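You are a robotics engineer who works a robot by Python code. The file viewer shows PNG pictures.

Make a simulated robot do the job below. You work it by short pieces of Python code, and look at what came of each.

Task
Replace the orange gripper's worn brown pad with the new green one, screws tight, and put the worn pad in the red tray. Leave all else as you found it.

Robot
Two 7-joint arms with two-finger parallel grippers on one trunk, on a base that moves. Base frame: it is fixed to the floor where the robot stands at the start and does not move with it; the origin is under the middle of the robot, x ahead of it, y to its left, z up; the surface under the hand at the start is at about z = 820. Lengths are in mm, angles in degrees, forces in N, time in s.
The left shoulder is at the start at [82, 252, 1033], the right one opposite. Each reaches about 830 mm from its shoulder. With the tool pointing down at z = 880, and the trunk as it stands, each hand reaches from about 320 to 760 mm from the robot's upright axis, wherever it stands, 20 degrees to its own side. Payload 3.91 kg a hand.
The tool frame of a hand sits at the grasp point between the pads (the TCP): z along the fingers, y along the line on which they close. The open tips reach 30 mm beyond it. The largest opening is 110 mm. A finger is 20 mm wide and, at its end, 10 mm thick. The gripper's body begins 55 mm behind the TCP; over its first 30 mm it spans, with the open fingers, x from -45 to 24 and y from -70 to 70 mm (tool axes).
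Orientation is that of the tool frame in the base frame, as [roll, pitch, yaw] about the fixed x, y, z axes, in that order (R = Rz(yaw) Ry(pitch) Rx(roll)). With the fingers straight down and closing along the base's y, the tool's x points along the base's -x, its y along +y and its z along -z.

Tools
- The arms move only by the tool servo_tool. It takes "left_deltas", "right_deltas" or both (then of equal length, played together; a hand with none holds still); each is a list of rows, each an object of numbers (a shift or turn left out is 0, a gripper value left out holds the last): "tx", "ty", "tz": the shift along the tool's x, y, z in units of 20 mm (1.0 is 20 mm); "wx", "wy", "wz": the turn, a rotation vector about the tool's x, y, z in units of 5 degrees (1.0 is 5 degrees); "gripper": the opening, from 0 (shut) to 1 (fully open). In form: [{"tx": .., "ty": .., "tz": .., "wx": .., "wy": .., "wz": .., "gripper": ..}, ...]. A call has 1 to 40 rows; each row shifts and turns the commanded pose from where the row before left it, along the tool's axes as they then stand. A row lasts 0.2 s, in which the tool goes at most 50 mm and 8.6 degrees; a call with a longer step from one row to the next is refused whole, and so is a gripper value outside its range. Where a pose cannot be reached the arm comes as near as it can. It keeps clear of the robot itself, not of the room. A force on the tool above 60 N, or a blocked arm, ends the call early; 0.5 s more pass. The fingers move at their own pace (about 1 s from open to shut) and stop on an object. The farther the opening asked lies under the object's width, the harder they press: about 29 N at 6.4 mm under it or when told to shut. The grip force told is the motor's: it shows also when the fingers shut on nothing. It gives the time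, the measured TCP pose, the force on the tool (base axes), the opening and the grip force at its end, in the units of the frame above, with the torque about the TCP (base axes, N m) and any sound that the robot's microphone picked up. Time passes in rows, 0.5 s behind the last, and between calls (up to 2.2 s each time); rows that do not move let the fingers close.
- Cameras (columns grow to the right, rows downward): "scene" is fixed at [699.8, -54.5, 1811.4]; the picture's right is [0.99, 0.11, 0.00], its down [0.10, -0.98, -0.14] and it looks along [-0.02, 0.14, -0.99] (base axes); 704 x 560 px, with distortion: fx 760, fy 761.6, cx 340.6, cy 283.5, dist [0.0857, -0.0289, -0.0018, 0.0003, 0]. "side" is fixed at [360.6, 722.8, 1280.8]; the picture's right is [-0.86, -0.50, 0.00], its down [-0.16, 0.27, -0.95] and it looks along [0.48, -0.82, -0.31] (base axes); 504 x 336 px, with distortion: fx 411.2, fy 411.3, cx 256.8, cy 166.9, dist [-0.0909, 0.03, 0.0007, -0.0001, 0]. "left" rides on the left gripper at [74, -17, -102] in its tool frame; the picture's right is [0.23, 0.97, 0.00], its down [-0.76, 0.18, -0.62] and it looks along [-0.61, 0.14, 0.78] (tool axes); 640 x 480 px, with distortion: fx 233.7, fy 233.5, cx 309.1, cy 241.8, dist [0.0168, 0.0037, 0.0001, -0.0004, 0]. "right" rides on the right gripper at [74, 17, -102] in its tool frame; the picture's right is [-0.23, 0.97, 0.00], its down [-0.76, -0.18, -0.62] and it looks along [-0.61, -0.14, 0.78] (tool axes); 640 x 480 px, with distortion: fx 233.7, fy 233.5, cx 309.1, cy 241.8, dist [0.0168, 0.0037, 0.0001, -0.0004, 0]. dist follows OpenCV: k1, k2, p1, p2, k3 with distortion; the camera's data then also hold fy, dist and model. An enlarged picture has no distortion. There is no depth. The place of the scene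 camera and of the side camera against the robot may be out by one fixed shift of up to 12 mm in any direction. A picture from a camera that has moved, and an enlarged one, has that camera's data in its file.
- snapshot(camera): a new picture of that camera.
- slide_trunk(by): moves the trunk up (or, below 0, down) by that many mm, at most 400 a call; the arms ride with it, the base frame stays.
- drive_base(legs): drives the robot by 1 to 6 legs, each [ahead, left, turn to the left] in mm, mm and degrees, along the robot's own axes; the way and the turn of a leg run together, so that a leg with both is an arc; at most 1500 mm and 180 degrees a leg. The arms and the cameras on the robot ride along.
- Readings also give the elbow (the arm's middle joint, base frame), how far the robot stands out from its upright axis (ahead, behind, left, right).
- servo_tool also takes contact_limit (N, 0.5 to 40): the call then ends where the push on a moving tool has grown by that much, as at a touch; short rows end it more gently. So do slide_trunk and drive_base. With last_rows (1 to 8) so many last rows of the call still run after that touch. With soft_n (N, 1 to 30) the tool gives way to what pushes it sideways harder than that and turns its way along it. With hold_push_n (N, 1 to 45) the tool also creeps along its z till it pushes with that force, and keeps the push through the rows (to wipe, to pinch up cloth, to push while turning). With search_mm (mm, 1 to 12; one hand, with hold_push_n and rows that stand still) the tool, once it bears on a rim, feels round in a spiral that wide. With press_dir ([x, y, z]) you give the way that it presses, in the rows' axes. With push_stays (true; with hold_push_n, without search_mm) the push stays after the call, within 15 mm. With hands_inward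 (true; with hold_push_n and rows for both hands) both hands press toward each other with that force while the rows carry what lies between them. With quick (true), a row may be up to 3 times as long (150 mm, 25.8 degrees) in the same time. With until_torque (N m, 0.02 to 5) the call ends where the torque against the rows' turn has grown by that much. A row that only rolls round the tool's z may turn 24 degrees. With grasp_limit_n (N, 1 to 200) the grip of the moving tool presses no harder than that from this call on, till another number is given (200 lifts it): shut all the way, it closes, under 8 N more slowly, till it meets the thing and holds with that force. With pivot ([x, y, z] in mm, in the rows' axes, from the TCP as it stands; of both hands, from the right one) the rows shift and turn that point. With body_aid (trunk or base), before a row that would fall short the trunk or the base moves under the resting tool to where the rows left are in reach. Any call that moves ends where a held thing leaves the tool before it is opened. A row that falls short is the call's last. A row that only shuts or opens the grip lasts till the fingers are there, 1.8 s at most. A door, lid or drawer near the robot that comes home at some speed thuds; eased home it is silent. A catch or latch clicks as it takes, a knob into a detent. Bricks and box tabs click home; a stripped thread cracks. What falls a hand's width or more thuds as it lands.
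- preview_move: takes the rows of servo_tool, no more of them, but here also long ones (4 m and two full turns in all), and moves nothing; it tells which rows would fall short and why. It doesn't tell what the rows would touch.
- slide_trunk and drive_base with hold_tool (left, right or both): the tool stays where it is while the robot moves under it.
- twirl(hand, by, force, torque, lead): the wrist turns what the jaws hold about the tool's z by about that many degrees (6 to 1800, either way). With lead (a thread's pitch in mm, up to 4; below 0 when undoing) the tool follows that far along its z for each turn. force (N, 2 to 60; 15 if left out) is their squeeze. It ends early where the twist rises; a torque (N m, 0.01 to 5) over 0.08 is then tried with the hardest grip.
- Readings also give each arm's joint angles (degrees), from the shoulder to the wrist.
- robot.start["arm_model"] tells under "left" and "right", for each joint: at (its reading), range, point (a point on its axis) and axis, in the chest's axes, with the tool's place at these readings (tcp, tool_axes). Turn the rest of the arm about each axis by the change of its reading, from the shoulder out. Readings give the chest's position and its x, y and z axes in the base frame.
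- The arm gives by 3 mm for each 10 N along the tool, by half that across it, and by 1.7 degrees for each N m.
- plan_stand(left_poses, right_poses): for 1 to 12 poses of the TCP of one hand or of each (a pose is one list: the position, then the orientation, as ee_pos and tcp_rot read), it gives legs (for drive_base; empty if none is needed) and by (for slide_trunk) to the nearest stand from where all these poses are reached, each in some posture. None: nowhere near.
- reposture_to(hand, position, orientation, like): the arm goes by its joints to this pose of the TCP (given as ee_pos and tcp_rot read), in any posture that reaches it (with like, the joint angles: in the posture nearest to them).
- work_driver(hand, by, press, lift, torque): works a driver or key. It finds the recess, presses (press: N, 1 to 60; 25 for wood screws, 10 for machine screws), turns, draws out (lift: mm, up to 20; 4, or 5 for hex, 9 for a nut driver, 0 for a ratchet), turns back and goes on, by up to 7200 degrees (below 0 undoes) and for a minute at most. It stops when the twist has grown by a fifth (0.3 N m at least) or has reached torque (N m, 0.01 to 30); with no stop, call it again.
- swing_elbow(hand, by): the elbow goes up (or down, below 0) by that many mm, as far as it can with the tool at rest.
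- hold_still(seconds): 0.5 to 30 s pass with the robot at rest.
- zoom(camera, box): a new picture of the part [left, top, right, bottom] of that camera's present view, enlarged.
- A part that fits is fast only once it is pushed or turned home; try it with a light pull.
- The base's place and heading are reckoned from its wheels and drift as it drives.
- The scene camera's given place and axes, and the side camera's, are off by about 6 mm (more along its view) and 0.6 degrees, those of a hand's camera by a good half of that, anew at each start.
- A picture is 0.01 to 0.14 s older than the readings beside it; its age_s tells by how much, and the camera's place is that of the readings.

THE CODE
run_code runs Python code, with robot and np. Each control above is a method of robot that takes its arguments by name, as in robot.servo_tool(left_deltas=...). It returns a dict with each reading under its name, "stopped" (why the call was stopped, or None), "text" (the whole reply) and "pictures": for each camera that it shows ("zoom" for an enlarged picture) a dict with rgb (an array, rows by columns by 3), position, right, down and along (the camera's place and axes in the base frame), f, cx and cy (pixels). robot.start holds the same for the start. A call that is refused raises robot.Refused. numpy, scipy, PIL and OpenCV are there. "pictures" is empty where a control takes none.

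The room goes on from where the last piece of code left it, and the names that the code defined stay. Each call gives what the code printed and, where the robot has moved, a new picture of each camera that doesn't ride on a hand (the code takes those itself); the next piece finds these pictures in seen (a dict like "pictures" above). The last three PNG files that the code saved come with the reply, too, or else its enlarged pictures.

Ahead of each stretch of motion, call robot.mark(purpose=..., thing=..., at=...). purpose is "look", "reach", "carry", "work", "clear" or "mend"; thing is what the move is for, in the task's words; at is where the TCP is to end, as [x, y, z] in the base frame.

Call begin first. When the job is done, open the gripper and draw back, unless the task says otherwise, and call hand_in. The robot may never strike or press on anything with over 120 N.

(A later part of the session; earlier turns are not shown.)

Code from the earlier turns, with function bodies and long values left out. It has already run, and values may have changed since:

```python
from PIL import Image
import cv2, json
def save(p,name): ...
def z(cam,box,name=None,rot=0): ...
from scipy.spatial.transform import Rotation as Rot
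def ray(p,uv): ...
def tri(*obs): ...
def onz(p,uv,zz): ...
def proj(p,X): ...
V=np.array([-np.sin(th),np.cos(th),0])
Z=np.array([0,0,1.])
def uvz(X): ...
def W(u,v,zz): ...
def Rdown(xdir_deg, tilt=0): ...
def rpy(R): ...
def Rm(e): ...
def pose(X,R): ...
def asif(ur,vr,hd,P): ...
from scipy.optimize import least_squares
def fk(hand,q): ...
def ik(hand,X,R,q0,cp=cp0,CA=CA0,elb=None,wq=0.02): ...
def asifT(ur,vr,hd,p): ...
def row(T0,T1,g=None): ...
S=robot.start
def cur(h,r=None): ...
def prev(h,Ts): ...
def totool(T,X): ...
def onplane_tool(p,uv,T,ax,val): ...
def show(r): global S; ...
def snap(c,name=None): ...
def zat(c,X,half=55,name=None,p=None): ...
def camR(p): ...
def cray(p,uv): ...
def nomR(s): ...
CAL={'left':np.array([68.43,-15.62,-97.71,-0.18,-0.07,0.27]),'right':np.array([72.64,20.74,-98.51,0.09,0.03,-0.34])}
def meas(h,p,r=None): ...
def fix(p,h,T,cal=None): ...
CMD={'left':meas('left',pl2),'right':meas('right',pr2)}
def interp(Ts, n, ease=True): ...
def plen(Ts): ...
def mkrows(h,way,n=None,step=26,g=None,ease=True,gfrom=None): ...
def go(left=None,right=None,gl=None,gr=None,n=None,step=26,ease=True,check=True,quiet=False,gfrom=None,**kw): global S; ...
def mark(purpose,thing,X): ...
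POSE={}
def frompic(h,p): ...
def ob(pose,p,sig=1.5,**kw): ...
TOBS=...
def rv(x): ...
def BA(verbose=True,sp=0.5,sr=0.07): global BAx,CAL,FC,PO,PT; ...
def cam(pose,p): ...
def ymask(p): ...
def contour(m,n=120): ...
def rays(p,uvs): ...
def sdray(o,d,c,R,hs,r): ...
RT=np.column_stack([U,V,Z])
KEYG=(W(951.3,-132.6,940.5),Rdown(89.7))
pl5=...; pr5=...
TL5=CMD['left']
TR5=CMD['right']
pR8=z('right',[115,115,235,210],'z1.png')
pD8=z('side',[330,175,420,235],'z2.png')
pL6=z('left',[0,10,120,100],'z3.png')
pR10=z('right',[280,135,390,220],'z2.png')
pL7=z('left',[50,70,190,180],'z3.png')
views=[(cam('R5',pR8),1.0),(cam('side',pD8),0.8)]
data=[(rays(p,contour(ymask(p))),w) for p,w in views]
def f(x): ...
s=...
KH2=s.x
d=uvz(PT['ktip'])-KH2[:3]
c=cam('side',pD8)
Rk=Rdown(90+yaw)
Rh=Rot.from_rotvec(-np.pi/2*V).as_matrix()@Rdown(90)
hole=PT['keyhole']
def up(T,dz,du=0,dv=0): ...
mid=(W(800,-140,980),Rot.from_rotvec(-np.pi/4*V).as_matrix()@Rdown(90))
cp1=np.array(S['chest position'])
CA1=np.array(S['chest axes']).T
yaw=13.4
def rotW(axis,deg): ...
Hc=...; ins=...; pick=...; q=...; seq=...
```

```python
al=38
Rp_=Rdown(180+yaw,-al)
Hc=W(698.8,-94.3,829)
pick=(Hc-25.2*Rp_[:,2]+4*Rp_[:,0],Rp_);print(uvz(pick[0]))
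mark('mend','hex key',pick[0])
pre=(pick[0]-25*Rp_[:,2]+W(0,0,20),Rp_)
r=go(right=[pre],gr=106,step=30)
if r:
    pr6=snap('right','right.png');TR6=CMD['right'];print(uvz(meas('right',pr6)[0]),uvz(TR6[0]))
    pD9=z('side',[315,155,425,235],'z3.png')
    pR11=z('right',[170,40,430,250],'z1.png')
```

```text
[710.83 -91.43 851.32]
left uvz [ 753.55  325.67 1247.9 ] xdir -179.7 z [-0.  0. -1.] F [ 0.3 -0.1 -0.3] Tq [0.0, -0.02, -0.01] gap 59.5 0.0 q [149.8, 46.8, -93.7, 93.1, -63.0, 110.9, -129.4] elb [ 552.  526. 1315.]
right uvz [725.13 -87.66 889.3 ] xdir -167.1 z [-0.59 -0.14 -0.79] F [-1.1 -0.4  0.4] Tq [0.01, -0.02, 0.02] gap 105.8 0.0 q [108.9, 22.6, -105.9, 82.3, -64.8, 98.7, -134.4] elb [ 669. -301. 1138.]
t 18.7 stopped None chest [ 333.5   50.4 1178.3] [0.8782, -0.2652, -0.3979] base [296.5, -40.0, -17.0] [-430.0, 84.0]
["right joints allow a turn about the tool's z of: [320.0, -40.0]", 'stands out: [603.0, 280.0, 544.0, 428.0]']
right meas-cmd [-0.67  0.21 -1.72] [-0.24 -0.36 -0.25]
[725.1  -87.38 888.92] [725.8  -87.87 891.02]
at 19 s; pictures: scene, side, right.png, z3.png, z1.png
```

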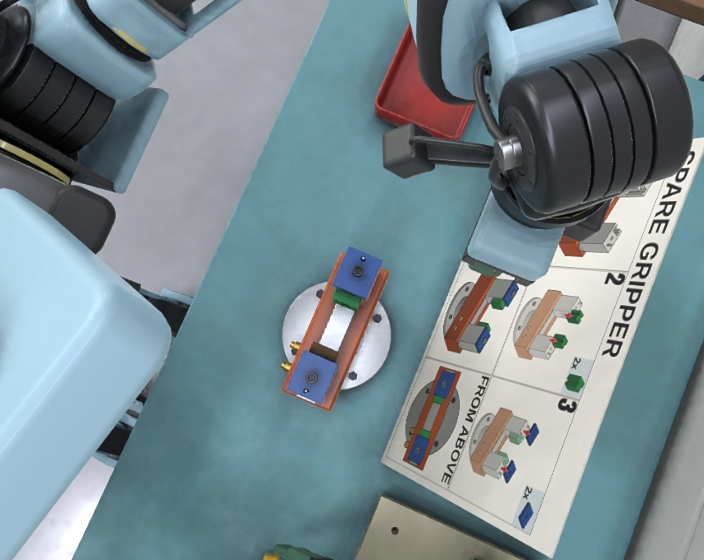

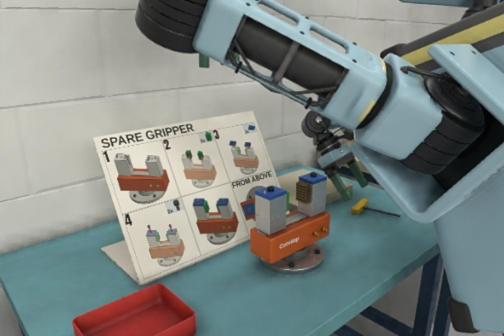

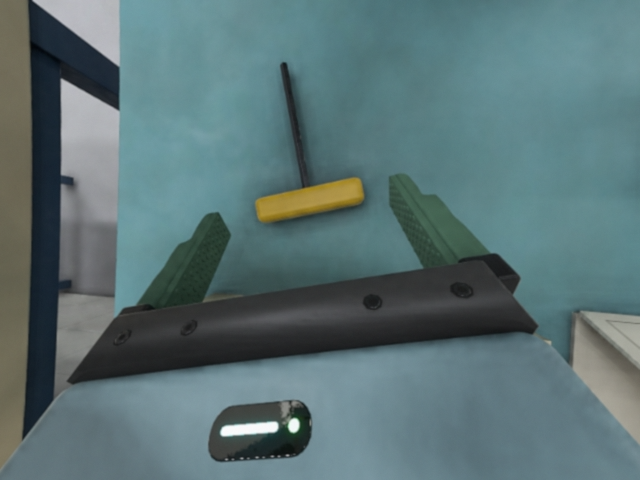

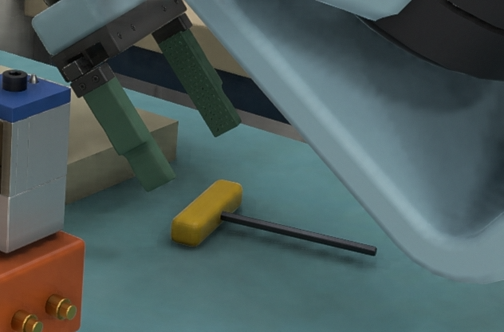

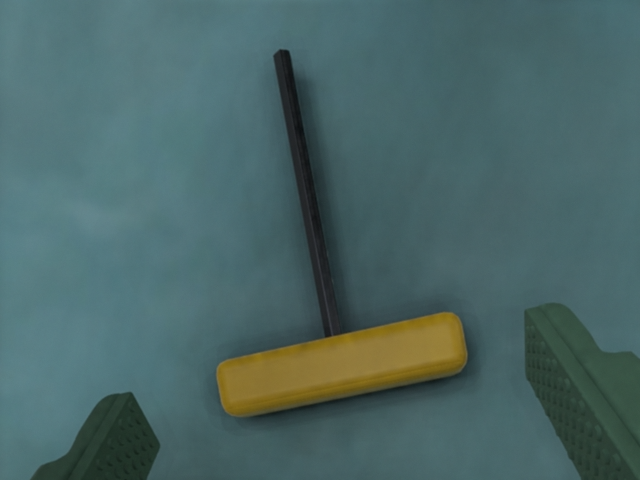

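```python
VAR={'left':0.5,'right':0.6}
def upd(h,p,q=0.05):
    M=meas(h,p);VAR[h]+=q;k=VAR[h]/(VAR[h]+0.35);VAR[h]*=(1-k)
    dr=Rot.from_matrix(M[1]@CMD[h][1].T).as_rotvec()
    print(h,'innov',uvz(M[0]-CMD[h][0]).round(2),uvz(np.degrees(dr)).round(2),'k',round(k,2))
    CMD[h]=(CMD[h][0]+k*(M[0]-CMD[h][0]),Rot.from_rotvec(k*dr).as_matrix()@CMD[h][1]);return CMD[h]
TR6=upd('right',pr6);POSE['R6']=('right',TR6,1)
ob('R6',pR11,ktip=(281,52));ob('side',pD9,ktip=(374,251))
TOBS+=[('R6',pR11,(131,391),'R6',np.array([10,-52.9,30.]),0.6),('R6',pR11,(160,446),'R6',np.array([-10,-52.9,30.]),0.6),('R6',pR11,(525,309),'R6',np.array([10,52.9,30.]),0.6),('R6',pR11,(526,376),'R6',np.array([-10,52.9,30.]),0.6)]
BA(False);print(CAL,uvz(PT['ktip']),uvz(PO['R6'][0]),uvz(TR6[0]))
def ymask(p,s=110):
    hsv=cv2.cvtColor(p['rgb'],cv2.COLOR_RGB2HSV);m=((hsv[...,0]>15)&(hsv[...,0]<40)&(hsv[...,1]>s)&(hsv[...,2]>35)).astype(np.uint8)
    n,l,st,_=cv2.connectedComponentsWithStats(m);return (l==1+np.argmax(st[1:,4])).astype(np.uint8)
views=[(cam('R6',pR11),1.0),(cam('R5',pR8),0.6),(cam('side',pD9),0.5)]
data=[(rays(p,contour(ymask(p))),w) for p,w in views]
def f(x):
    R=RT@rv([0,0,x[3]])@rv([0,-2.7,0]);return np.concatenate([w*sdray(o,d,W(*x[:3]),R,np.array([x[4],x[5],9.0]),x[6]) for (o,d),w in data])
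s=least_squares(f,[699,-94,829,13,9,41,3],bounds=([680,-130,820,-10,6,35,1],[720,-80,840,30,12,45,6]),loss='soft_l1',f_scale=0.3);print(s.x,np.std(s.fun));KH2=s.x
d=uvz(PT['ktip'])-KH2[:3];print(np.linalg.norm(d),np.degrees(np.arctan2(-d[1],-d[0])),np.degrees(np.arcsin(d[2]/np.linalg.norm(d))))
```

```text
right innov [-0.69  0.49 -2.1 ] [-0.23 -0.33 -0.22] k 0.65
{'left': array([ 68.49, -14.63, -98.24,   0.11,   0.06,   0.53]), 'right': array([ 73.07,  20.52, -98.65,  -0.06,  -0.16,  -0.25])} [ 590.46 -120.28  826.31] [725.65 -87.48 889.42] [725.35 -87.55 889.65]
[697.66 -94.37 828.13  13.61   8.89  41.6    4.3 ] 0.4069508974377995
110.29556365939392 13.58821333223426 -0.9457640902384116
at 19 s; pictures: none, as the robot has not moved
```

```python
Rp_=Rdown(180+13.6,-al);Hc=W(697.7,-94.4,828.3)
pick=(Hc-24.8*Rp_[:,2]+4*Rp_[:,0],Rp_)
mark('mend','hex key',pick[0])
r=go(right=[up(pick,8),pick],gr=98,step=8,contact_limit=5)
if r['stopped'] is None:
    r=robot.servo_tool(right_deltas=[dict(gripper=0.0),{},{}]);show(r)
pr7=snap('right','right.png');TR7=upd('right',pr7)
pD10=z('side',[325,170,415,235],'z3.png')
```

```text
left uvz [ 753.46  325.64 1247.9 ] xdir -179.7 z [ 0.  0. -1.] F [-0.1  0.6  0. ] Tq [0.04, -0.01, 0.0] gap 59.5 0.0 q [149.8, 46.8, -93.7, 93.1, -63.0, 110.9, -129.4] elb [ 552.  526. 1315.]
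right uvz [709.25 -91.81 851.1 ] xdir -166.2 z [-0.6  -0.14 -0.79] F [0.1 0.8 0.1] Tq [-0.03, -0.03, 0.03] gap 97.7 0.0 q [105.0, 23.1, -107.1, 83.4, -67.9, 95.2, -135.0] elb [ 662. -305. 1114.]
t 20.9 stopped None chest [ 333.4   50.4 1178.3] [0.8783, -0.2652, -0.3979] base [296.5, -40.0, -17.0] [-430.0, 84.0]
["right joints allow a turn about the tool's z of: [320.0, -40.0]", 'stands out: [588.0, 280.0, 544.0, 432.0]']
right meas-cmd [-0.23 -0.26  0.79] [ 0.1  -0.08  0.14]
left uvz [ 753.46  325.64 1247.9 ] xdir -179.7 z [ 0.  0. -1.] F [-0.5  0.3  0. ] Tq [0.01, 0.04, 0.02] gap 59.5 0.0 q [149.8, 46.8, -93.7, 93.1, -63.0, 110.9, -129.4] elb [ 552.  526. 1315.]
right uvz [709.28 -91.91 851.1 ] xdir -166.2 z [-0.6  -0.14 -0.79] F [0.1 0.9 0.6] Tq [0.03, -0.03, -0.01] gap 83.9 29.1 q [105.0, 23.1, -107.1, 83.4, -67.9, 95.2, -135.0] elb [ 662. -305. 1114.]
t 22.1 stopped None chest [ 333.4   50.4 1178.3] [0.8783, -0.2652, -0.3979] base [296.5, -40.0, -17.0] [-430.0, 84.0]
["right joints allow a turn about the tool's z of: [320.0, -40.0]", 'stands out: [588.0, 280.0, 544.0, 432.0]']
right innov [-0.22  0.05 -0.2 ] [ 0.18 -0.12  0.15] k 0.44
at 22 s; pictures: scene, side, right.png, z3.png
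```

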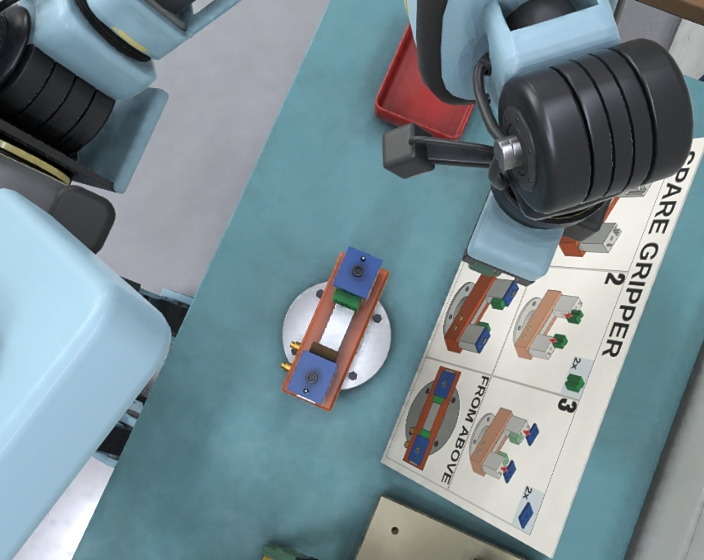

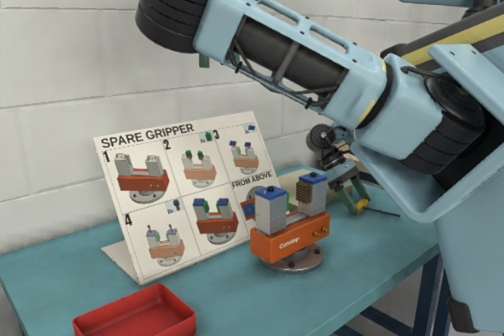

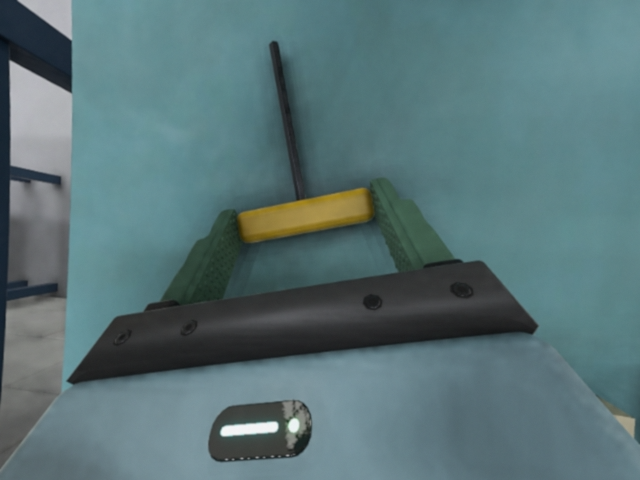

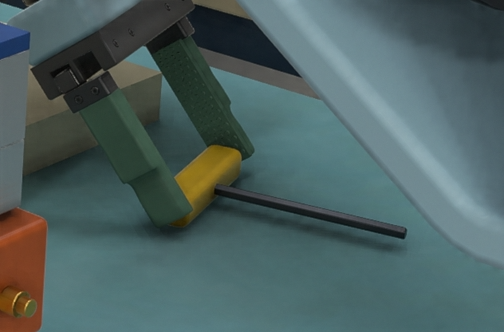

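```python
pR12=z('right',[220,20,400,155],'z1.png')
POSE['R7']=('right',TR7,1)
Hk=W(697.7,-94.4,828.2);tipk=PT['ktip'].copy();tipk[2]=825.5
Ht=totool(TR7,Hk);Tt=totool(TR7,tipk);print(Ht,Tt)
sdir=(Tt-Ht)/np.linalg.norm(Tt-Ht);beta=np.degrees(np.arctan2(sdir[0],sdir[2]));print(beta,sdir)
def keypose(Hw,yawk,theta):
    R=Rdown(180+yawk,-(90-beta)+theta);return (Hw-R@Ht,R)
th0=(90-beta)-al
hole=PT['keyhole'];print(uvz(hole))
way=[up(TR7,25),keypose(W(715,-98,895),12,th0+8),keypose(W(770,-108,955),8,35),keypose(W(850,-120,985),4,62),keypose(W(925,-130,985),1,84),keypose(hole+W(0,0,120),0,90)]
for T in way: print(uvz(T[0]+T[1]@Tt).round(1))
mark('mend','hex key',way[-1][0])
r=go(right=way,step=22)
if r:
    pr8=snap('right','right.png');TR8=upd('right',pr8,0.2)
    pR13=z('right',[220,0,330,82],'z1.png')
    pD11=z('side',[275,135,335,190],'z3.png')
```

```text
[-4.05 -0.05 24.76] [81.31  0.14 94.7 ]
50.66911905490833 [0.77 0.   0.63]
[ 950.55 -132.79  849.69]
[ 590.5 -120.3  850.5]
[ 608.5 -120.5  877.1]
[ 680.5 -120.4  891.7]
[ 798.3 -123.4  887.6]
[ 913.5 -130.   875.3]
[ 950.5 -132.6  859.3]
left uvz [ 753.55  325.67 1247.9 ] xdir -179.7 z [-0.  0. -1.] F [-0.1  0.4  0.3] Tq [0.0, 0.02, 0.0] gap 59.5 0.0 q [149.3, 46.9, -93.9, 93.4, -63.1, 110.5, -129.5] elb [ 550.  527. 1318.]
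right uvz [ 928.67 -133.02  982.7 ] xdir 179.8 z [ 0.77  0.   -0.63] F [ 0.4 -0.1  0.1] Tq [-0.02, -0.02, -0.01] gap 83.9 28.6 q [116.6, 39.4, -106.4, 104.2, -143.7, 61.6, -94.3] elb [ 628. -390. 1179.]
t 27.0 stopped None chest [ 332.6   50.4 1180. ] [0.8802, -0.2658, -0.3931] base [296.5, -40.0, -17.0] [-430.0, 84.0]
["right joints allow a turn about the tool's z of: [310.0, -110.0]", 'stands out: [662.0, 280.0, 544.0, 514.0]']
right meas-cmd [-0.17 -0.28  0.44] [ 0.13 -0.03 -0.05]
right innov [ 0.02 -0.03 -0.12] [ 0.09 -0.1  -0.05] k 0.5
at 27 s; pictures: scene, side, right.png, z1.png, z3.png
```

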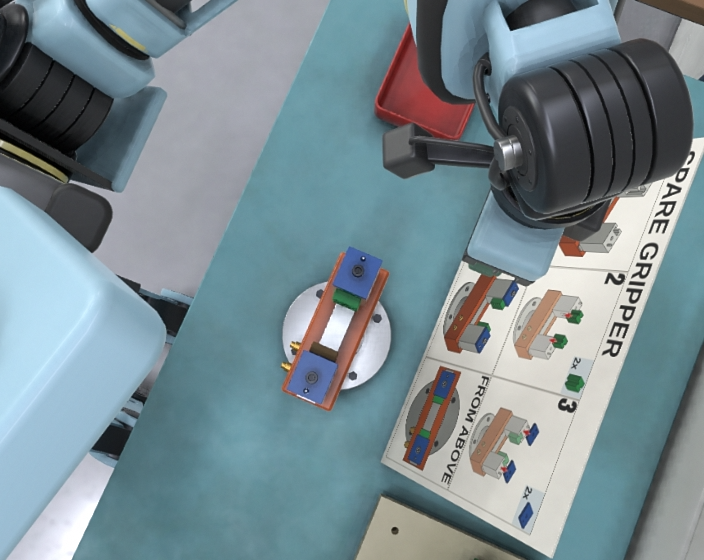

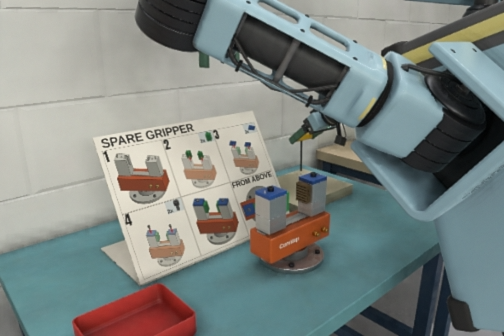

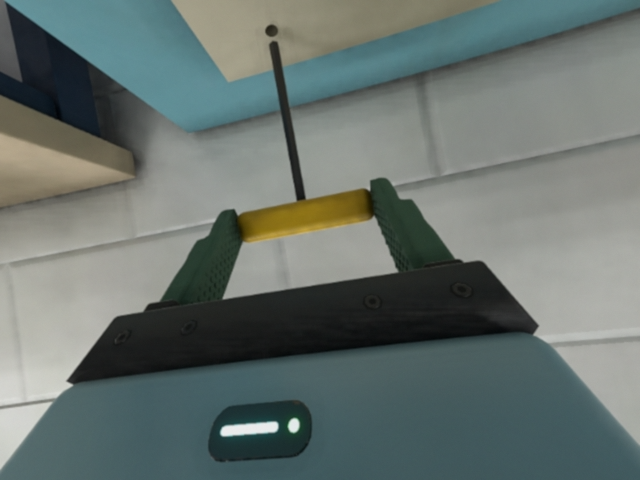

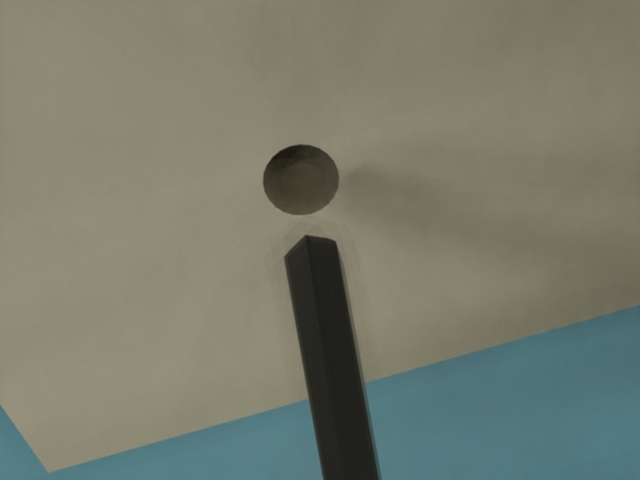

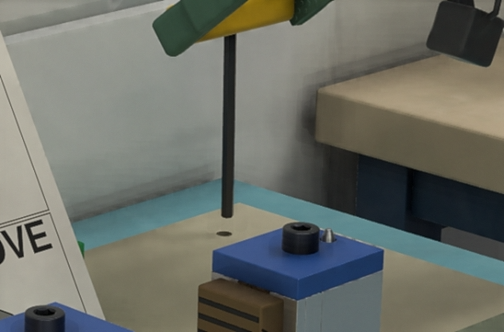

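```python
pl8=snap('left');TL8=upd('left',pl8,1.0)
pL8=z('left',[10,80,120,162],'z2.png')
```

```text
left innov [-1.78  2.06  0.12] [-0.13  0.01  0.01] k 0.81
at 27 s; pictures: z2.png
```

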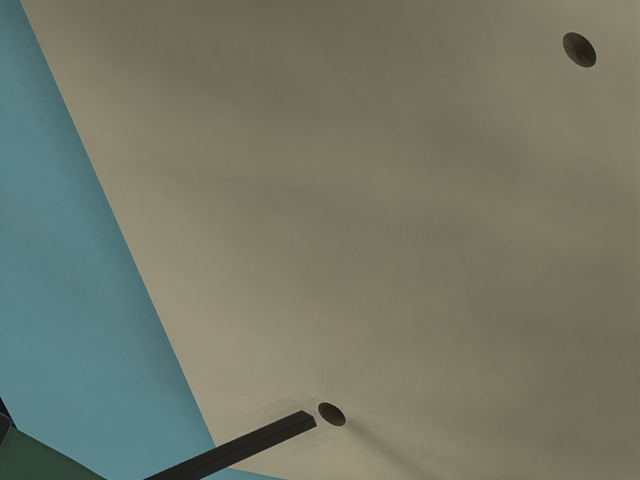

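```python
POSE['R8']=('right',TR8,1);POSE['L8']=('left',TL8,1)
ob('R8',pR13,keyhole=(301,179.5),bFR=(49,472));ob('L8',pL8,keyhole=(331.5,414),h2=(579.5,49.5));ob('side',pD11,keyhole=(223.5,233.5),bFR=(219,203))
BA(False);hole=PT['keyhole'];print(CAL,uvz(hole),uvz(PO['R8'][0]),uvz(TR8[0]))
def shifted(p,X,uv):
    q=dict(p);d=np.array(uv)-proj(p,X);q['cx']=p['cx']+d[0];q['cy']=p['cy']+d[1];return q
cR=shifted(cam('R8',pR13),hole,(301,179.5));cL=shifted(cam('L8',pL8),hole,(331.5,414));cD=shifted(cam('side',pD11),hole,(223.5,233.5))
def darkline(p,a,b,hw=18,n=14):
    # centre points of a dark bar between pixels a and b
    g=cv2.cvtColor(p['rgb'],cv2.COLOR_RGB2GRAY).astype(np.float32);a=np.array(a,float);b=np.array(b,float);d=(b-a)/np.linalg.norm(b-a);nn=np.array([-d[1],d[0]]);out=[];ws=[]
    from scipy.ndimage import map_coordinates,gaussian_filter1d
    for t in np.linspace(0,1,n):
        c=a+(b-a)*t;s_=np.arange(-hw,hw,0.25);pr_=np.mean([map_coordinates(g,[(c+k*d)[1]+s_*nn[1],(c+k*d)[0]+s_*nn[0]],order=1,mode='nearest') for k in(-2,-1,0,1,2)],0)
        gr=gaussian_filter1d(pr_,3,order=1);m=len(s_)//2;i0=np.argmin(gr[:m]);i1=m+np.argmax(gr[m:]);out.append(c+nn*(s_[i0]+s_[i1])/2);ws.append(s_[i1]-s_[i0])
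    return np.array(out),np.array(ws)
def fitline(items,z0):
    def f(x):
        P=W(x[0],x[1],z0);D=W(x[2]/100,x[3]/100,1);e=[]
        for p,uvs,w in items:
            o,d=rays(p,uvs);nn=np.cross(d,D);nn/=np.linalg.norm(nn,axis=1)[:,None];e.append(w*(nn@(P-o)))
        return np.concatenate(e)
    s=least_squares(f,[800,0,0,0],loss='soft_l1',f_scale=0.2);print('line at z',z0,s.x,'rms',np.std(s.fun).round(2));return s.x
a,wa=darkline(pR13,(315,270),(350,470),45);b,wb=darkline(pL8,(298,424),(190,471),20);c,wc=darkline(pD11,(227.5,205),(230,45),14)
print(wa,wb,wc)
ln=fitline([(cR,a,1),(cL,b,0.6),(cD,c,0.6)],860)
X,e=tri((cR,(311,254)),(cL,(308,419)),(cD,(227.5,215)));print('tip',uvz(X),e,uvz(X-hole))
```

```text
{'left': array([ 68.48, -14.6 , -98.23,   0.13,   0.06,   0.52]), 'right': array([ 73.15,  20.53, -98.76,  -0.05,  -0.15,  -0.27])} [ 950.5  -132.68  849.84] [ 928.78 -132.8   982.16] [ 928.84 -132.75  982.2 ]
[54.5  54.25 54.25 54.5  54.5  54.25 54.25 54.25 54.5  54.5  54.5  54.5  57.75 54.25] [21.25 21.25 21.5  21.25 21.75 21.75 21.75 22.   22.25 22.25 22.5  22.5  22.75 30.25] [11.5  11.5  12.   12.   12.   12.   12.   12.   12.   11.75 12.   12.   12.   11.75]
line at z 860 [ 948.85 -132.83    2.55   -0.19] rms 0.09
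tip [ 948.44 -132.57  860.3 ] [0.28, 0.55, 0.49] [-2.06  0.1  10.46]
at 27 s; pictures: none, as the robot has not moved
```

```python
tipw=W(948.7,-132.7,860.3);D=W(0.0255,-0.001,1);D/=np.linalg.norm(D)
ax=np.cross(D,Z);Rcorr=Rot.from_rotvec(ax).as_matrix()
T=CMD['right']
def placed(tip_target): return (tip_target+Rcorr@(T[0]-tipw),Rcorr@T[1])
T1=placed(hole+W(0,0,4));T2=placed(hole+W(0,0,-26))
mark('mend','hex key',T2[0])
r=go(right=[T1,up(T1,-8),T2],n=14,contact_limit=4)
pr9=snap('right');print(uvz(meas('right',pr9)[0]),uvz(T2[0]))
pD12=z('side',[270,125,340,190],'z3.png');pR14=z('right',[220,20,400,155],'z1.png')
```

```text
left uvz [ 753.58  325.58 1247.9 ] xdir -179.7 z [-0.  0. -1.] F [-0.7  0.4  0.2] Tq [-0.01, 0.02, 0.0] gap 59.5 0.0 q [149.3, 46.9, -93.9, 93.4, -63.1, 110.5, -129.5] elb [ 550.  527. 1318.]
right uvz [ 928.31 -133.54  947.3 ] xdir 179.9 z [ 0.79 -0.   -0.62] F [-1.5 -0.2  0.4] Tq [0.01, 0.02, 0.02] gap 83.9 28.9 q [112.2, 38.7, -107.3, 103.0, -150.2, 60.5, -90.7] elb [ 632. -385. 1159.]
t 30.0 stopped None chest [ 332.5   50.4 1180. ] [0.8802, -0.2658, -0.3931] base [296.5, -40.0, -17.0] [-430.0, 84.0]
["right joints allow a turn about the tool's z of: [300.0, -110.0]", 'stands out: [661.0, 280.0, 544.0, 511.0]']
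right meas-cmd [ 0.76 -0.94  2.11] [ 0.01  0.28 -0.07]
[ 928.64 -132.8   946.7 ] [ 927.54 -132.61  945.19]
at 30 s; pictures: scene, side, z3.png, z1.png
```

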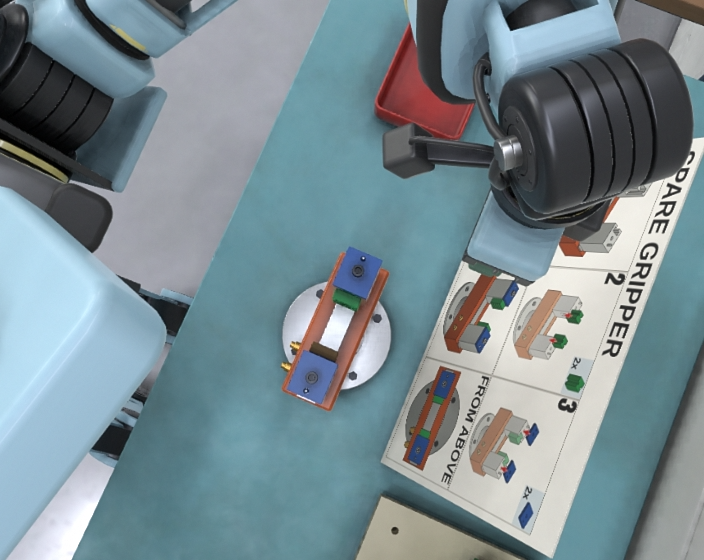

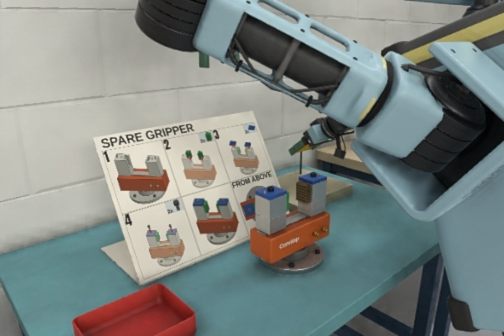

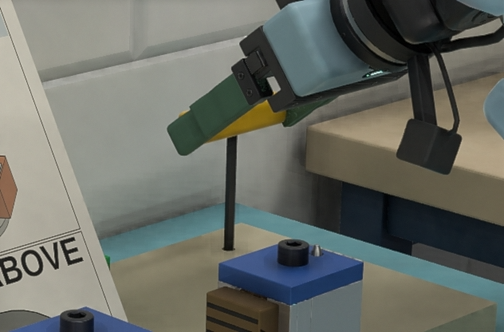

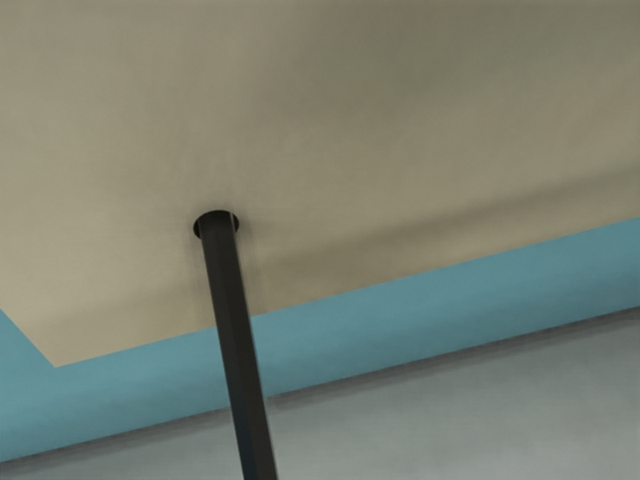

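```python
T=upd('right',pr9,0.3)
mark('mend','hex key',KEYG[0])
r=robot.servo_tool(right_deltas=[dict(gripper=100/110),{}])
r=go(right=[up(T,28,-6),(W(935,-133,992),Rdown(160,38)),(W(951,-132.6,985),Rdown(90))],gr=44,gfrom=0.45,step=28)
if r:
    pr10=snap('right','right.png');TR10=upd('right',pr10,0.3)
    pR15=z('right',[230,110,390,250],'z1.png');pD13=z('side',[270,125,340,190],'z3.png');pL9=z('left',[0,110,110,192],'z2.png')
```

```text
right innov [ 1.1  -0.2   1.51] [ 0.07  0.27 -0.08] k 0.58
left uvz [ 753.55  325.67 1247.9 ] xdir -179.7 z [-0.  0. -1.] F [ 0.1  0.6 -0.2] Tq [0.0, 0.0, -0.02] gap 59.5 0.1 q [149.3, 46.9, -93.9, 93.4, -63.1, 110.5, -129.5] elb [ 550.  527. 1318.]
right uvz [ 950.36 -133.14  986.3 ] xdir 90.0 z [ 0.01 -0.   -1.  ] F [-0.3 -0.2 -0.7] Tq [-0.01, 0.01, -0.03] gap 43.8 0.1 q [111.1, 18.4, -84.1, 52.0, -95.0, 92.8, -56.5] elb [ 681. -276. 1162.]
t 35.0 stopped None chest [ 332.5   50.5 1180. ] [0.8802, -0.2658, -0.3931] base [296.5, -40.0, -17.0] [-430.0, 84.0]
["right joints allow a turn about the tool's z of: [230.0, -110.0]", 'stands out: [709.0, 280.0, 544.0, 399.0]']
right meas-cmd [-0.64 -0.54  1.3 ] [-0.1 -0.3  0. ]
right innov [-1.27 -0.3   0.37] [-0.18 -0.3   0.12] k 0.59
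at 35 s; pictures: scene, side, z1.png, z3.png, z2.png
```

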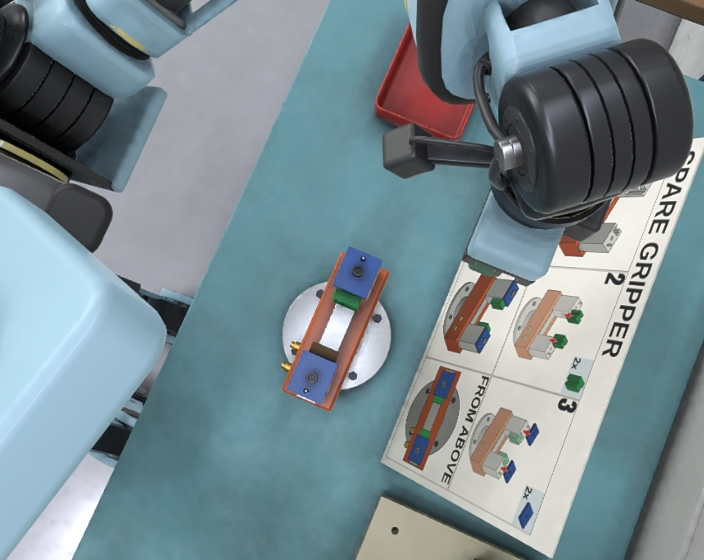

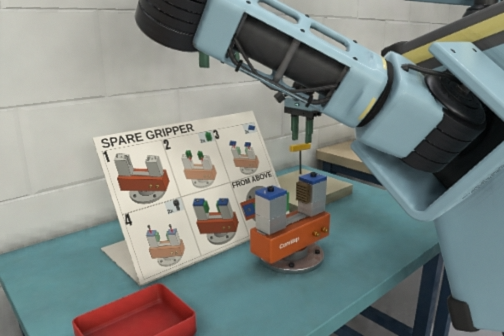

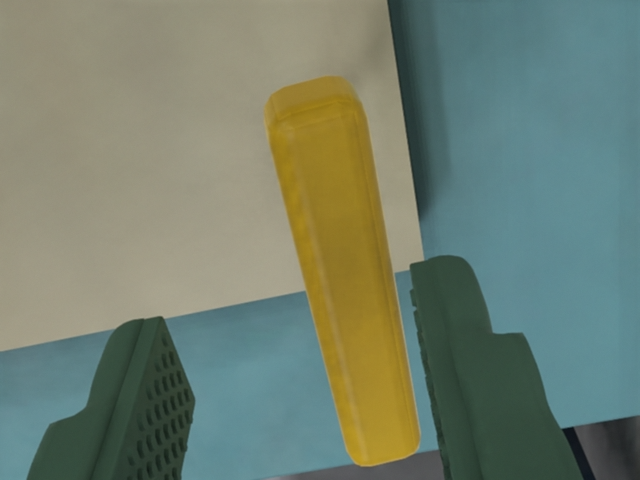

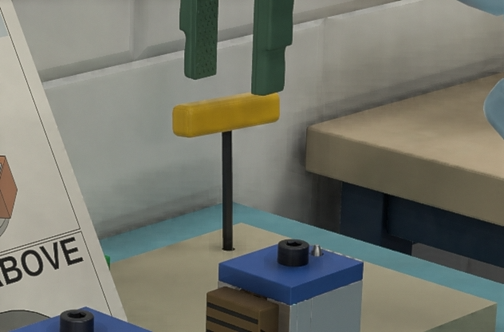

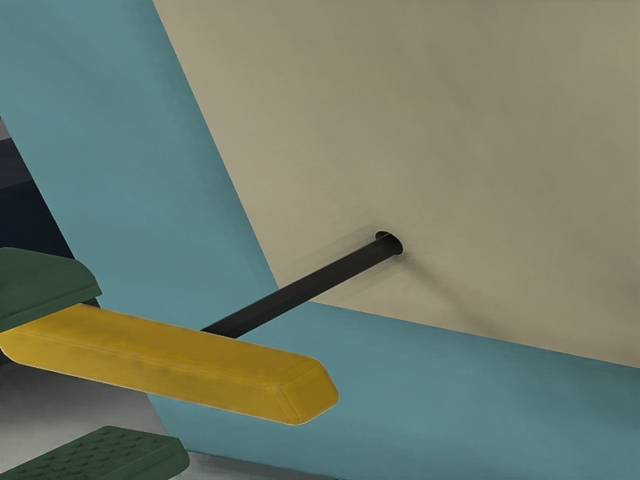

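```python
POSE['R10']=('right',TR10,1)
ob('R10',pR15,bFR=(424,262)) if False else None
FC['R10']=(fix(pR15,'right',TR10)['position'],camR(fix(pR15,'right',TR10)))
cL=shifted(cam('L8',pL9),hole,(389.5,243));cD=shifted(cam('side',pD13),hole,(228.5,249))
print(proj(cam('L8',pL9),hole),proj(cam('side',pD13),hole))
b,wb=darkline(pL9,(365,256),(245,322),22);c,wc=darkline(pD13,(228,240),(227,140),12);print(wb,wc)
ln=fitline([(cam('L8',pL9),b,1),(cam('side',pD13),c,1)],850)
ln=fitline([(cL,b,1),(cD,c,1)],850)
views=[(cam('R10',pR15),1.0),(cam('side',pD13),0.5)]
data=[(rays(p,contour(ymask(p))),w) for p,w in views]
def f(x):
    P=W(*x[:3]);bot=hole-W(0,0,25)+W(x[4],x[5],0);D=(P-bot)/np.linalg.norm(P-bot)
    R=Rot.from_rotvec(np.cross(Z,D)).as_matrix()@RT@rv([0,0,x[3]]);return np.concatenate([w*sdray(o,d,P,R,np.array([9,42,9.0]),x[6]) for (o,d),w in data]+[x[4:6]*2])
s=least_squares(f,[955,-133,935,0,0,0,4],loss='soft_l1',f_scale=0.3);print(s.x,np.std(s.fun));print(uvz(TR10[0]))
```

```text
[388.8  242.47] [227.51 248.26]
[21.5  21.5  21.75 22.   22.   22.   22.5  22.75 22.75 23.   23.   23.   23.   23.  ] [ 9.5  10.    9.75  9.75 10.   10.   10.   10.   10.   10.   10.    9.75  9.75  9.5 ]
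line at z 850 [-3183.1   3709.35   778.91  -684.55] rms 0.0
line at z 850 [-3183.1   3709.35   778.91  -684.55] rms 0.0
[ 960.38 -138.3   933.91   -0.74   -0.01    0.14    5.7 ] 0.28754793731062195
[ 950.25 -132.78  985.22]
at 35 s; pictures: none, as the robot has not moved
```

```python
def fitline(items,z0,x0):
    def f(x):
        P=W(x[0],x[1],z0);D=W(x[2]/100,x[3]/100,1);e=[]
        for p,uvs,w in items:
            o,d=rays(p,uvs);nn=np.cross(d,D);nn/=np.linalg.norm(nn,axis=1)[:,None];e.append(w*(nn@(P-o)))
        return np.concatenate(e+[x[2:]/200])
    s=least_squares(f,[x0[0],x0[1],0,0],loss='soft_l1',f_scale=0.2,x_scale=1.0,method='trf');print('line at z',z0,s.x,'rms',np.std(s.fun).round(2));return s.x
ln=fitline([(cL,b,1),(cD,c,1)],850,uvz(hole))
views=[(cam('R10',pR15),1.0),(cD,0.5),(cL,0.5)]
data=[]
for p,w in views:
    cc=contour(ymask(p))
    if p is cL: cc=cc[(cc[:,0]>110)]
    if p is cD: cc=cc[~((cc[:,0]>248)&(cc[:,1]<100))]
    data.append((rays(p,cc),w))
s=least_squares(f,[955,-133,935,0,0,0,4],loss='soft_l1',f_scale=0.3);print(s.x,np.std(s.fun))
im=pR15['rgb'].copy();im[ymask(pR15)>0]//=2;Image.fromarray(im).save('z1.png')
```

```text
line at z 850 [ 949.54 -130.48   10.72   -5.98] rms 0.05
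[ 960.45 -137.98  934.43   -0.63   -0.01    0.3     5.62] 0.2848852926742425
at 35 s; pictures: z1.png
```

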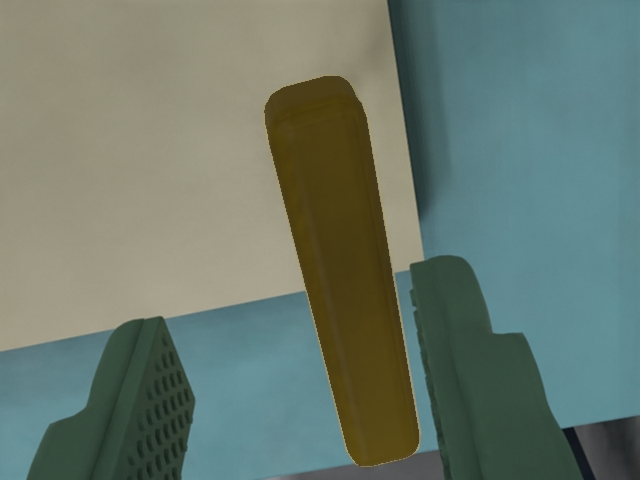

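```python
Hk=W(960.4,-138.0,934.4);D=W(0.105,-0.056,1);D/=np.linalg.norm(D)
Rl=Rot.from_rotvec(np.cross(Z,D)).as_matrix()@Rdown(89.5)
G=(Hk+0*D,Rl)
mark('mend','hex key',G[0])
r=go(right=[(Hk+36*D,Rl),G],gr=34,step=12,quiet=True)
print(r['stopped'],r['right_contact_force'])
if r['stopped'] is None:
    r=robot.servo_tool(right_deltas=[dict(gripper=0.0),{},{}]);show(r)
pr11=snap('right');TR11=upd('right',pr11,0.2)
pR16=z('right',[230,120,400,270],'z1.png');pD14=z('side',[270,125,340,190],'z3.png');pL10=z('left',[0,110,110,192],'z2.png')
```

```text
right meas-cmd [0.87 0.68 0.  ] [-0.13 -0.11  0.06]
None [-0.7, 0.4, -0.3]
left uvz [ 753.55  325.67 1247.9 ] xdir -179.7 z [-0.  0. -1.] F [-0.6  0.1 -0.3] Tq [0.0, 0.03, 0.0] gap 59.5 0.1 q [149.3, 46.9, -93.9, 93.4, -63.1, 110.5, -129.5] elb [ 550.  527. 1318.]
right uvz [ 961.27 -137.32  934.3 ] xdir 89.4 z [-0.1   0.05 -0.99] F [-0.4  0.1 -0.7] Tq [0.02, 0.0, -0.02] gap 17.3 28.9 q [107.0, 10.5, -83.7, 31.7, -92.5, 92.0, -68.3] elb [ 681. -232. 1141.]
t 37.7 stopped None chest [ 332.5   50.4 1180. ] [0.8802, -0.2658, -0.3931] base [296.5, -40.0, -17.0] [-430.0, 84.0]
["right joints allow a turn about the tool's z of: [240.0, -100.0]", 'stands out: [734.0, 280.0, 544.0, 350.0]']
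right innov [ 0.51  0.31 -0.87] [-0.13 -0.08  0.06] k 0.54
at 38 s; pictures: scene, side, z1.png, z3.png, z2.png
```

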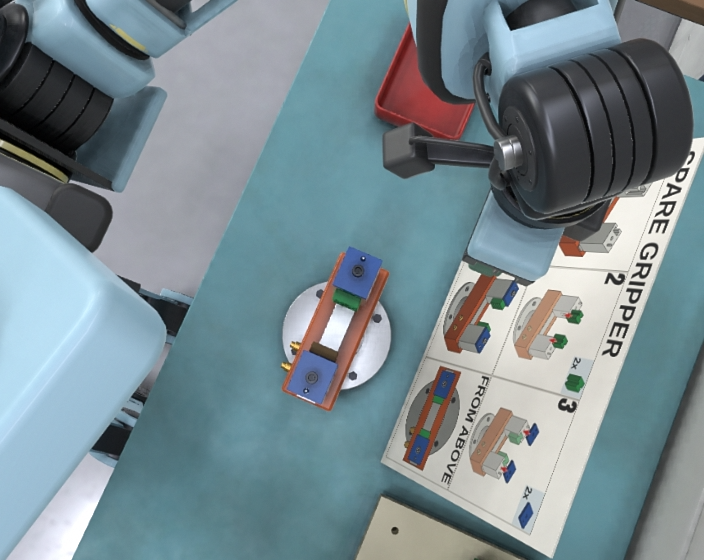

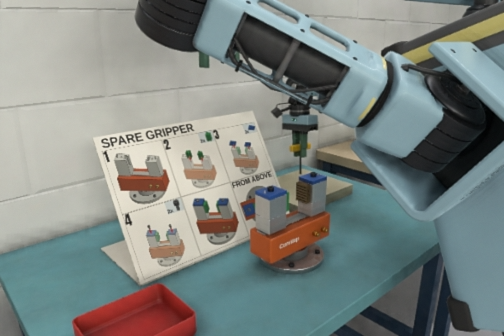

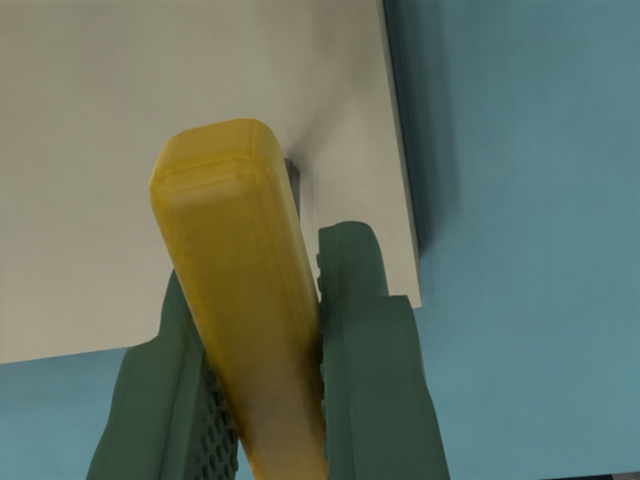

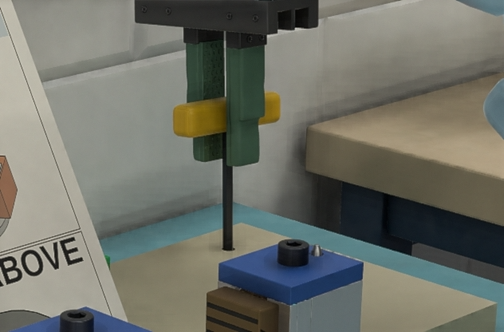

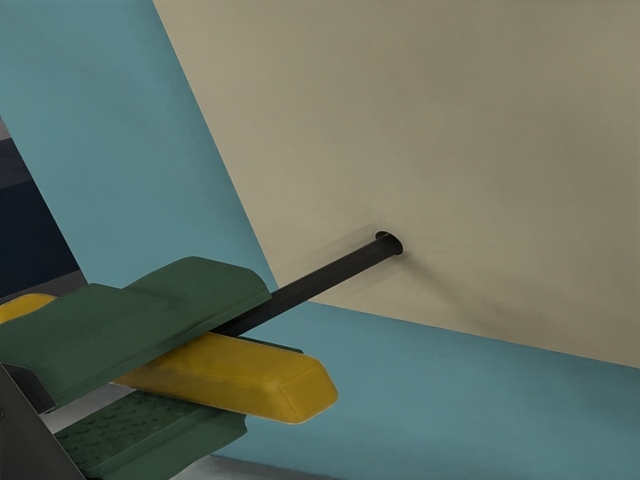

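```python
mark('mend','hex key',W(950.5,-132.7,980))
r=go(right=[(W(950.6,-132.7,944),Rdown(89.7)),(W(950.6,-132.7,978),Rdown(89.7))],step=8,contact_limit=8)
pr12=snap('right');TR12=upd('right',pr12,0.2)
pR17=z('right',[230,120,400,270],'z1.png');pD15=z('side',[270,125,340,190],'z3.png');pL11=z('left',[0,110,110,192],'z2.png')
print((ymask(pR17)!=ymask(pR16)).sum(),ymask(pR17).sum())
```

```text
left uvz [ 753.49  325.55 1247.9 ] xdir -179.7 z [-0.  0. -1.] F [ 0.6 -0.3 -0.2] Tq [-0.04, 0.0, 0.0] gap 59.5 0.1 q [149.3, 46.9, -93.9, 93.4, -63.1, 110.5, -129.5] elb [ 550.  527. 1318.]
right uvz [ 950.57 -132.45  979.2 ] xdir 89.6 z [-0.  0. -1.] F [-0.4 -1.3 -0.3] Tq [-0.02, 0.0, 0.0] gap 17.3 29.1 q [110.5, 18.4, -84.2, 51.7, -95.0, 92.2, -56.1] elb [ 679. -277. 1161.]
t 40.6 stopped None chest [ 332.5   50.3 1180. ] [0.8803, -0.2658, -0.3931] base [296.5, -40.0, -17.0] [-430.0, 84.0]
["right joints allow a turn about the tool's z of: [230.0, -110.0]", 'stands out: [709.0, 280.0, 544.0, 399.0]']
right meas-cmd [-0.03  0.25  1.2 ] [ 0.   0.  -0.1]
right innov [-0.07  1.08  0.76] [ 0.05 -0.03 -0.1 ] k 0.53
1356 39357
at 41 s; pictures: scene, side, z1.png, z3.png, z2.png
```

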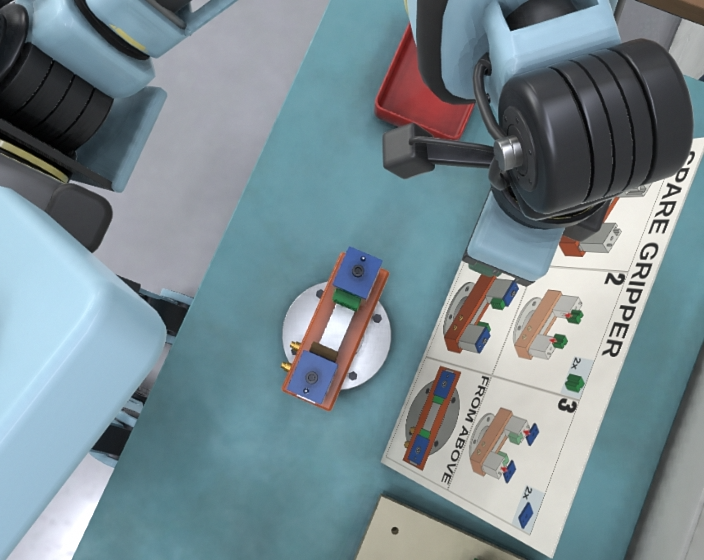

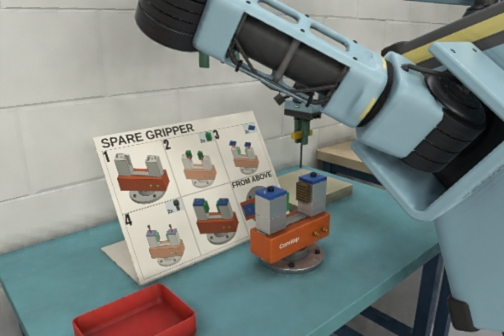

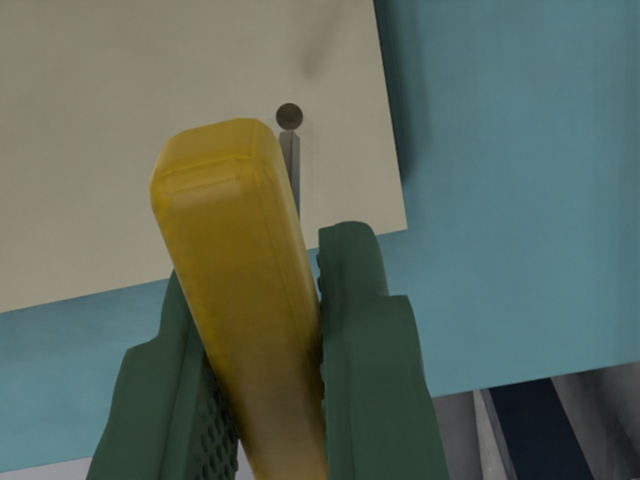

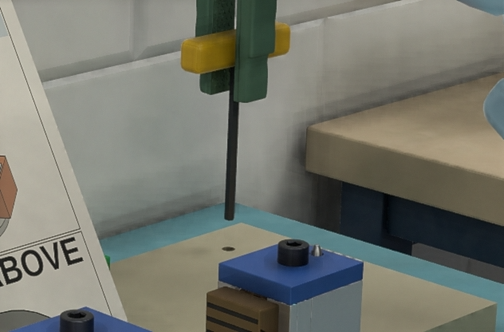

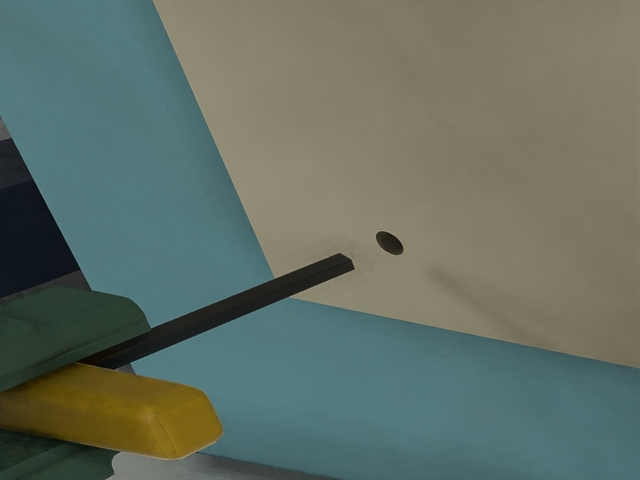

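```python
POSE['R12']=('right',TR12,1)
ob('R12',pR17,keyhole=(289.5,116),bFR=(408,229),tip12=(289.5,139));ob('R12',pr12,0.7,h2=(0,0)) if False else None
ob('side',pD15,tip12=(229.5,218),keyhole=(228,249));ob('L8',pL11,tip12=(347,262),keyhole=(389.5,243))
BA(False);hole=PT['keyhole'];print(CAL,uvz(hole),uvz(PO['R12'][0]),uvz(TR12[0]))
print('tip',uvz(PT['tip12']),totool(PO['R12'],PT['tip12']))
cL=shifted(cam('L8',pL11),hole,(389.5,243));cD=shifted(cam('side',pD15),hole,(228,249))
b,wb=darkline(pL11,(335,266),(165,335),22);c,wc=darkline(pD15,(229.5,210),(233,110),12);print(wb,wc)
ln=fitline([(cL,b,1),(cD,c,1)],869,uvz(hole))
print('A',uvz(PT['A']))
```

```text
{'left': array([ 68.51, -14.58, -98.24,   0.13,   0.05,   0.52]), 'right': array([ 73.15,  20.52, -98.74,  -0.05,  -0.15,  -0.27])} [ 950.58 -132.75  849.79] [ 950.49 -132.03  978.35] [ 950.56 -132.13  978.4 ]
tip [ 950.88 -132.56  869.03] [ -0.59   0.37 109.32]
[21.25 21.25 21.5  21.5  21.75 22.   22.25 22.5  22.5  23.   23.   23.25 23.25 23.5 ] [ 9.75  9.75 10.    9.75  9.75 10.   10.   10.    9.75 10.   10.25 10.    9.75 10.  ]
line at z 869 [ 949.86 -131.71    0.1    -1.01] rms 0.03
A [655.85 159.94 994.06]
at 41 s; pictures: none, as the robot has not moved
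```

```python
TIP=np.array([-0.6,0.4,109.3])
def tipat(X,R): return (X-R@TIP,R)
A=PT['A'].copy()
way=[(W(935,-120,1020),Rdown(90)),(W(860,-50,1090),Rdown(90)),(W(760,50,1130),Rdown(90)),(W(675,140,1130),Rdown(90)),tipat(A+W(0,0,8),Rdown(90))]
print(prev('right',way+[(way[-1][0],Rdown(0)),(way[-1][0],Rdown(90)),(way[-1][0],Rdown(179))])['text'])
mark('carry','hex key',way[-1][0])
r=go(right=way,step=22)
if r:
    pr13=snap('right');TR13=upd('right',pr13,0.3)
    pR18=z('right',[235,90,345,172],'z1.png');pD16=z('side',[285,140,345,200],'z3.png')
```

```text
every row is in reach
left uvz [ 753.58  325.58 1247.9 ] xdir -179.7 z [-0.  0. -1.] F [ 0.4  0.  -0.6] Tq [0.01, -0.01, 0.0] gap 59.5 0.1 q [150.4, 46.7, -93.4, 92.9, -62.8, 111.3, -129.4] elb [ 552.  527. 1313.]
right uvz [ 656.67  160.38 1113.7 ] xdir 90.1 z [-0.01 -0.   -1.  ] F [-0.2 -0.4  0.5] Tq [-0.03, -0.01, -0.02] gap 17.3 29.5 q [129.4, -4.5, -81.4, 90.9, -73.9, 96.9, 7.7] elb [ 670. -145. 1259.]
t 45.6 stopped None chest [ 334.1   50.  1173.6] [0.8758, -0.2645, -0.4038] base [296.5, -40.0, -17.0] [-430.0, 84.0]
["right joints allow a turn about the tool's z of: [180.0, -180.0]", 'stands out: [509.0, 280.0, 543.0, 311.0]']
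right meas-cmd [ 1.22 -0.16  2.34] [-0.1  0.3  0.1]
right innov [ 1.1  -0.12  1.79] [-0.08  0.33  0.09] k 0.58
at 46 s; pictures: scene, side, z1.png, z3.png
```

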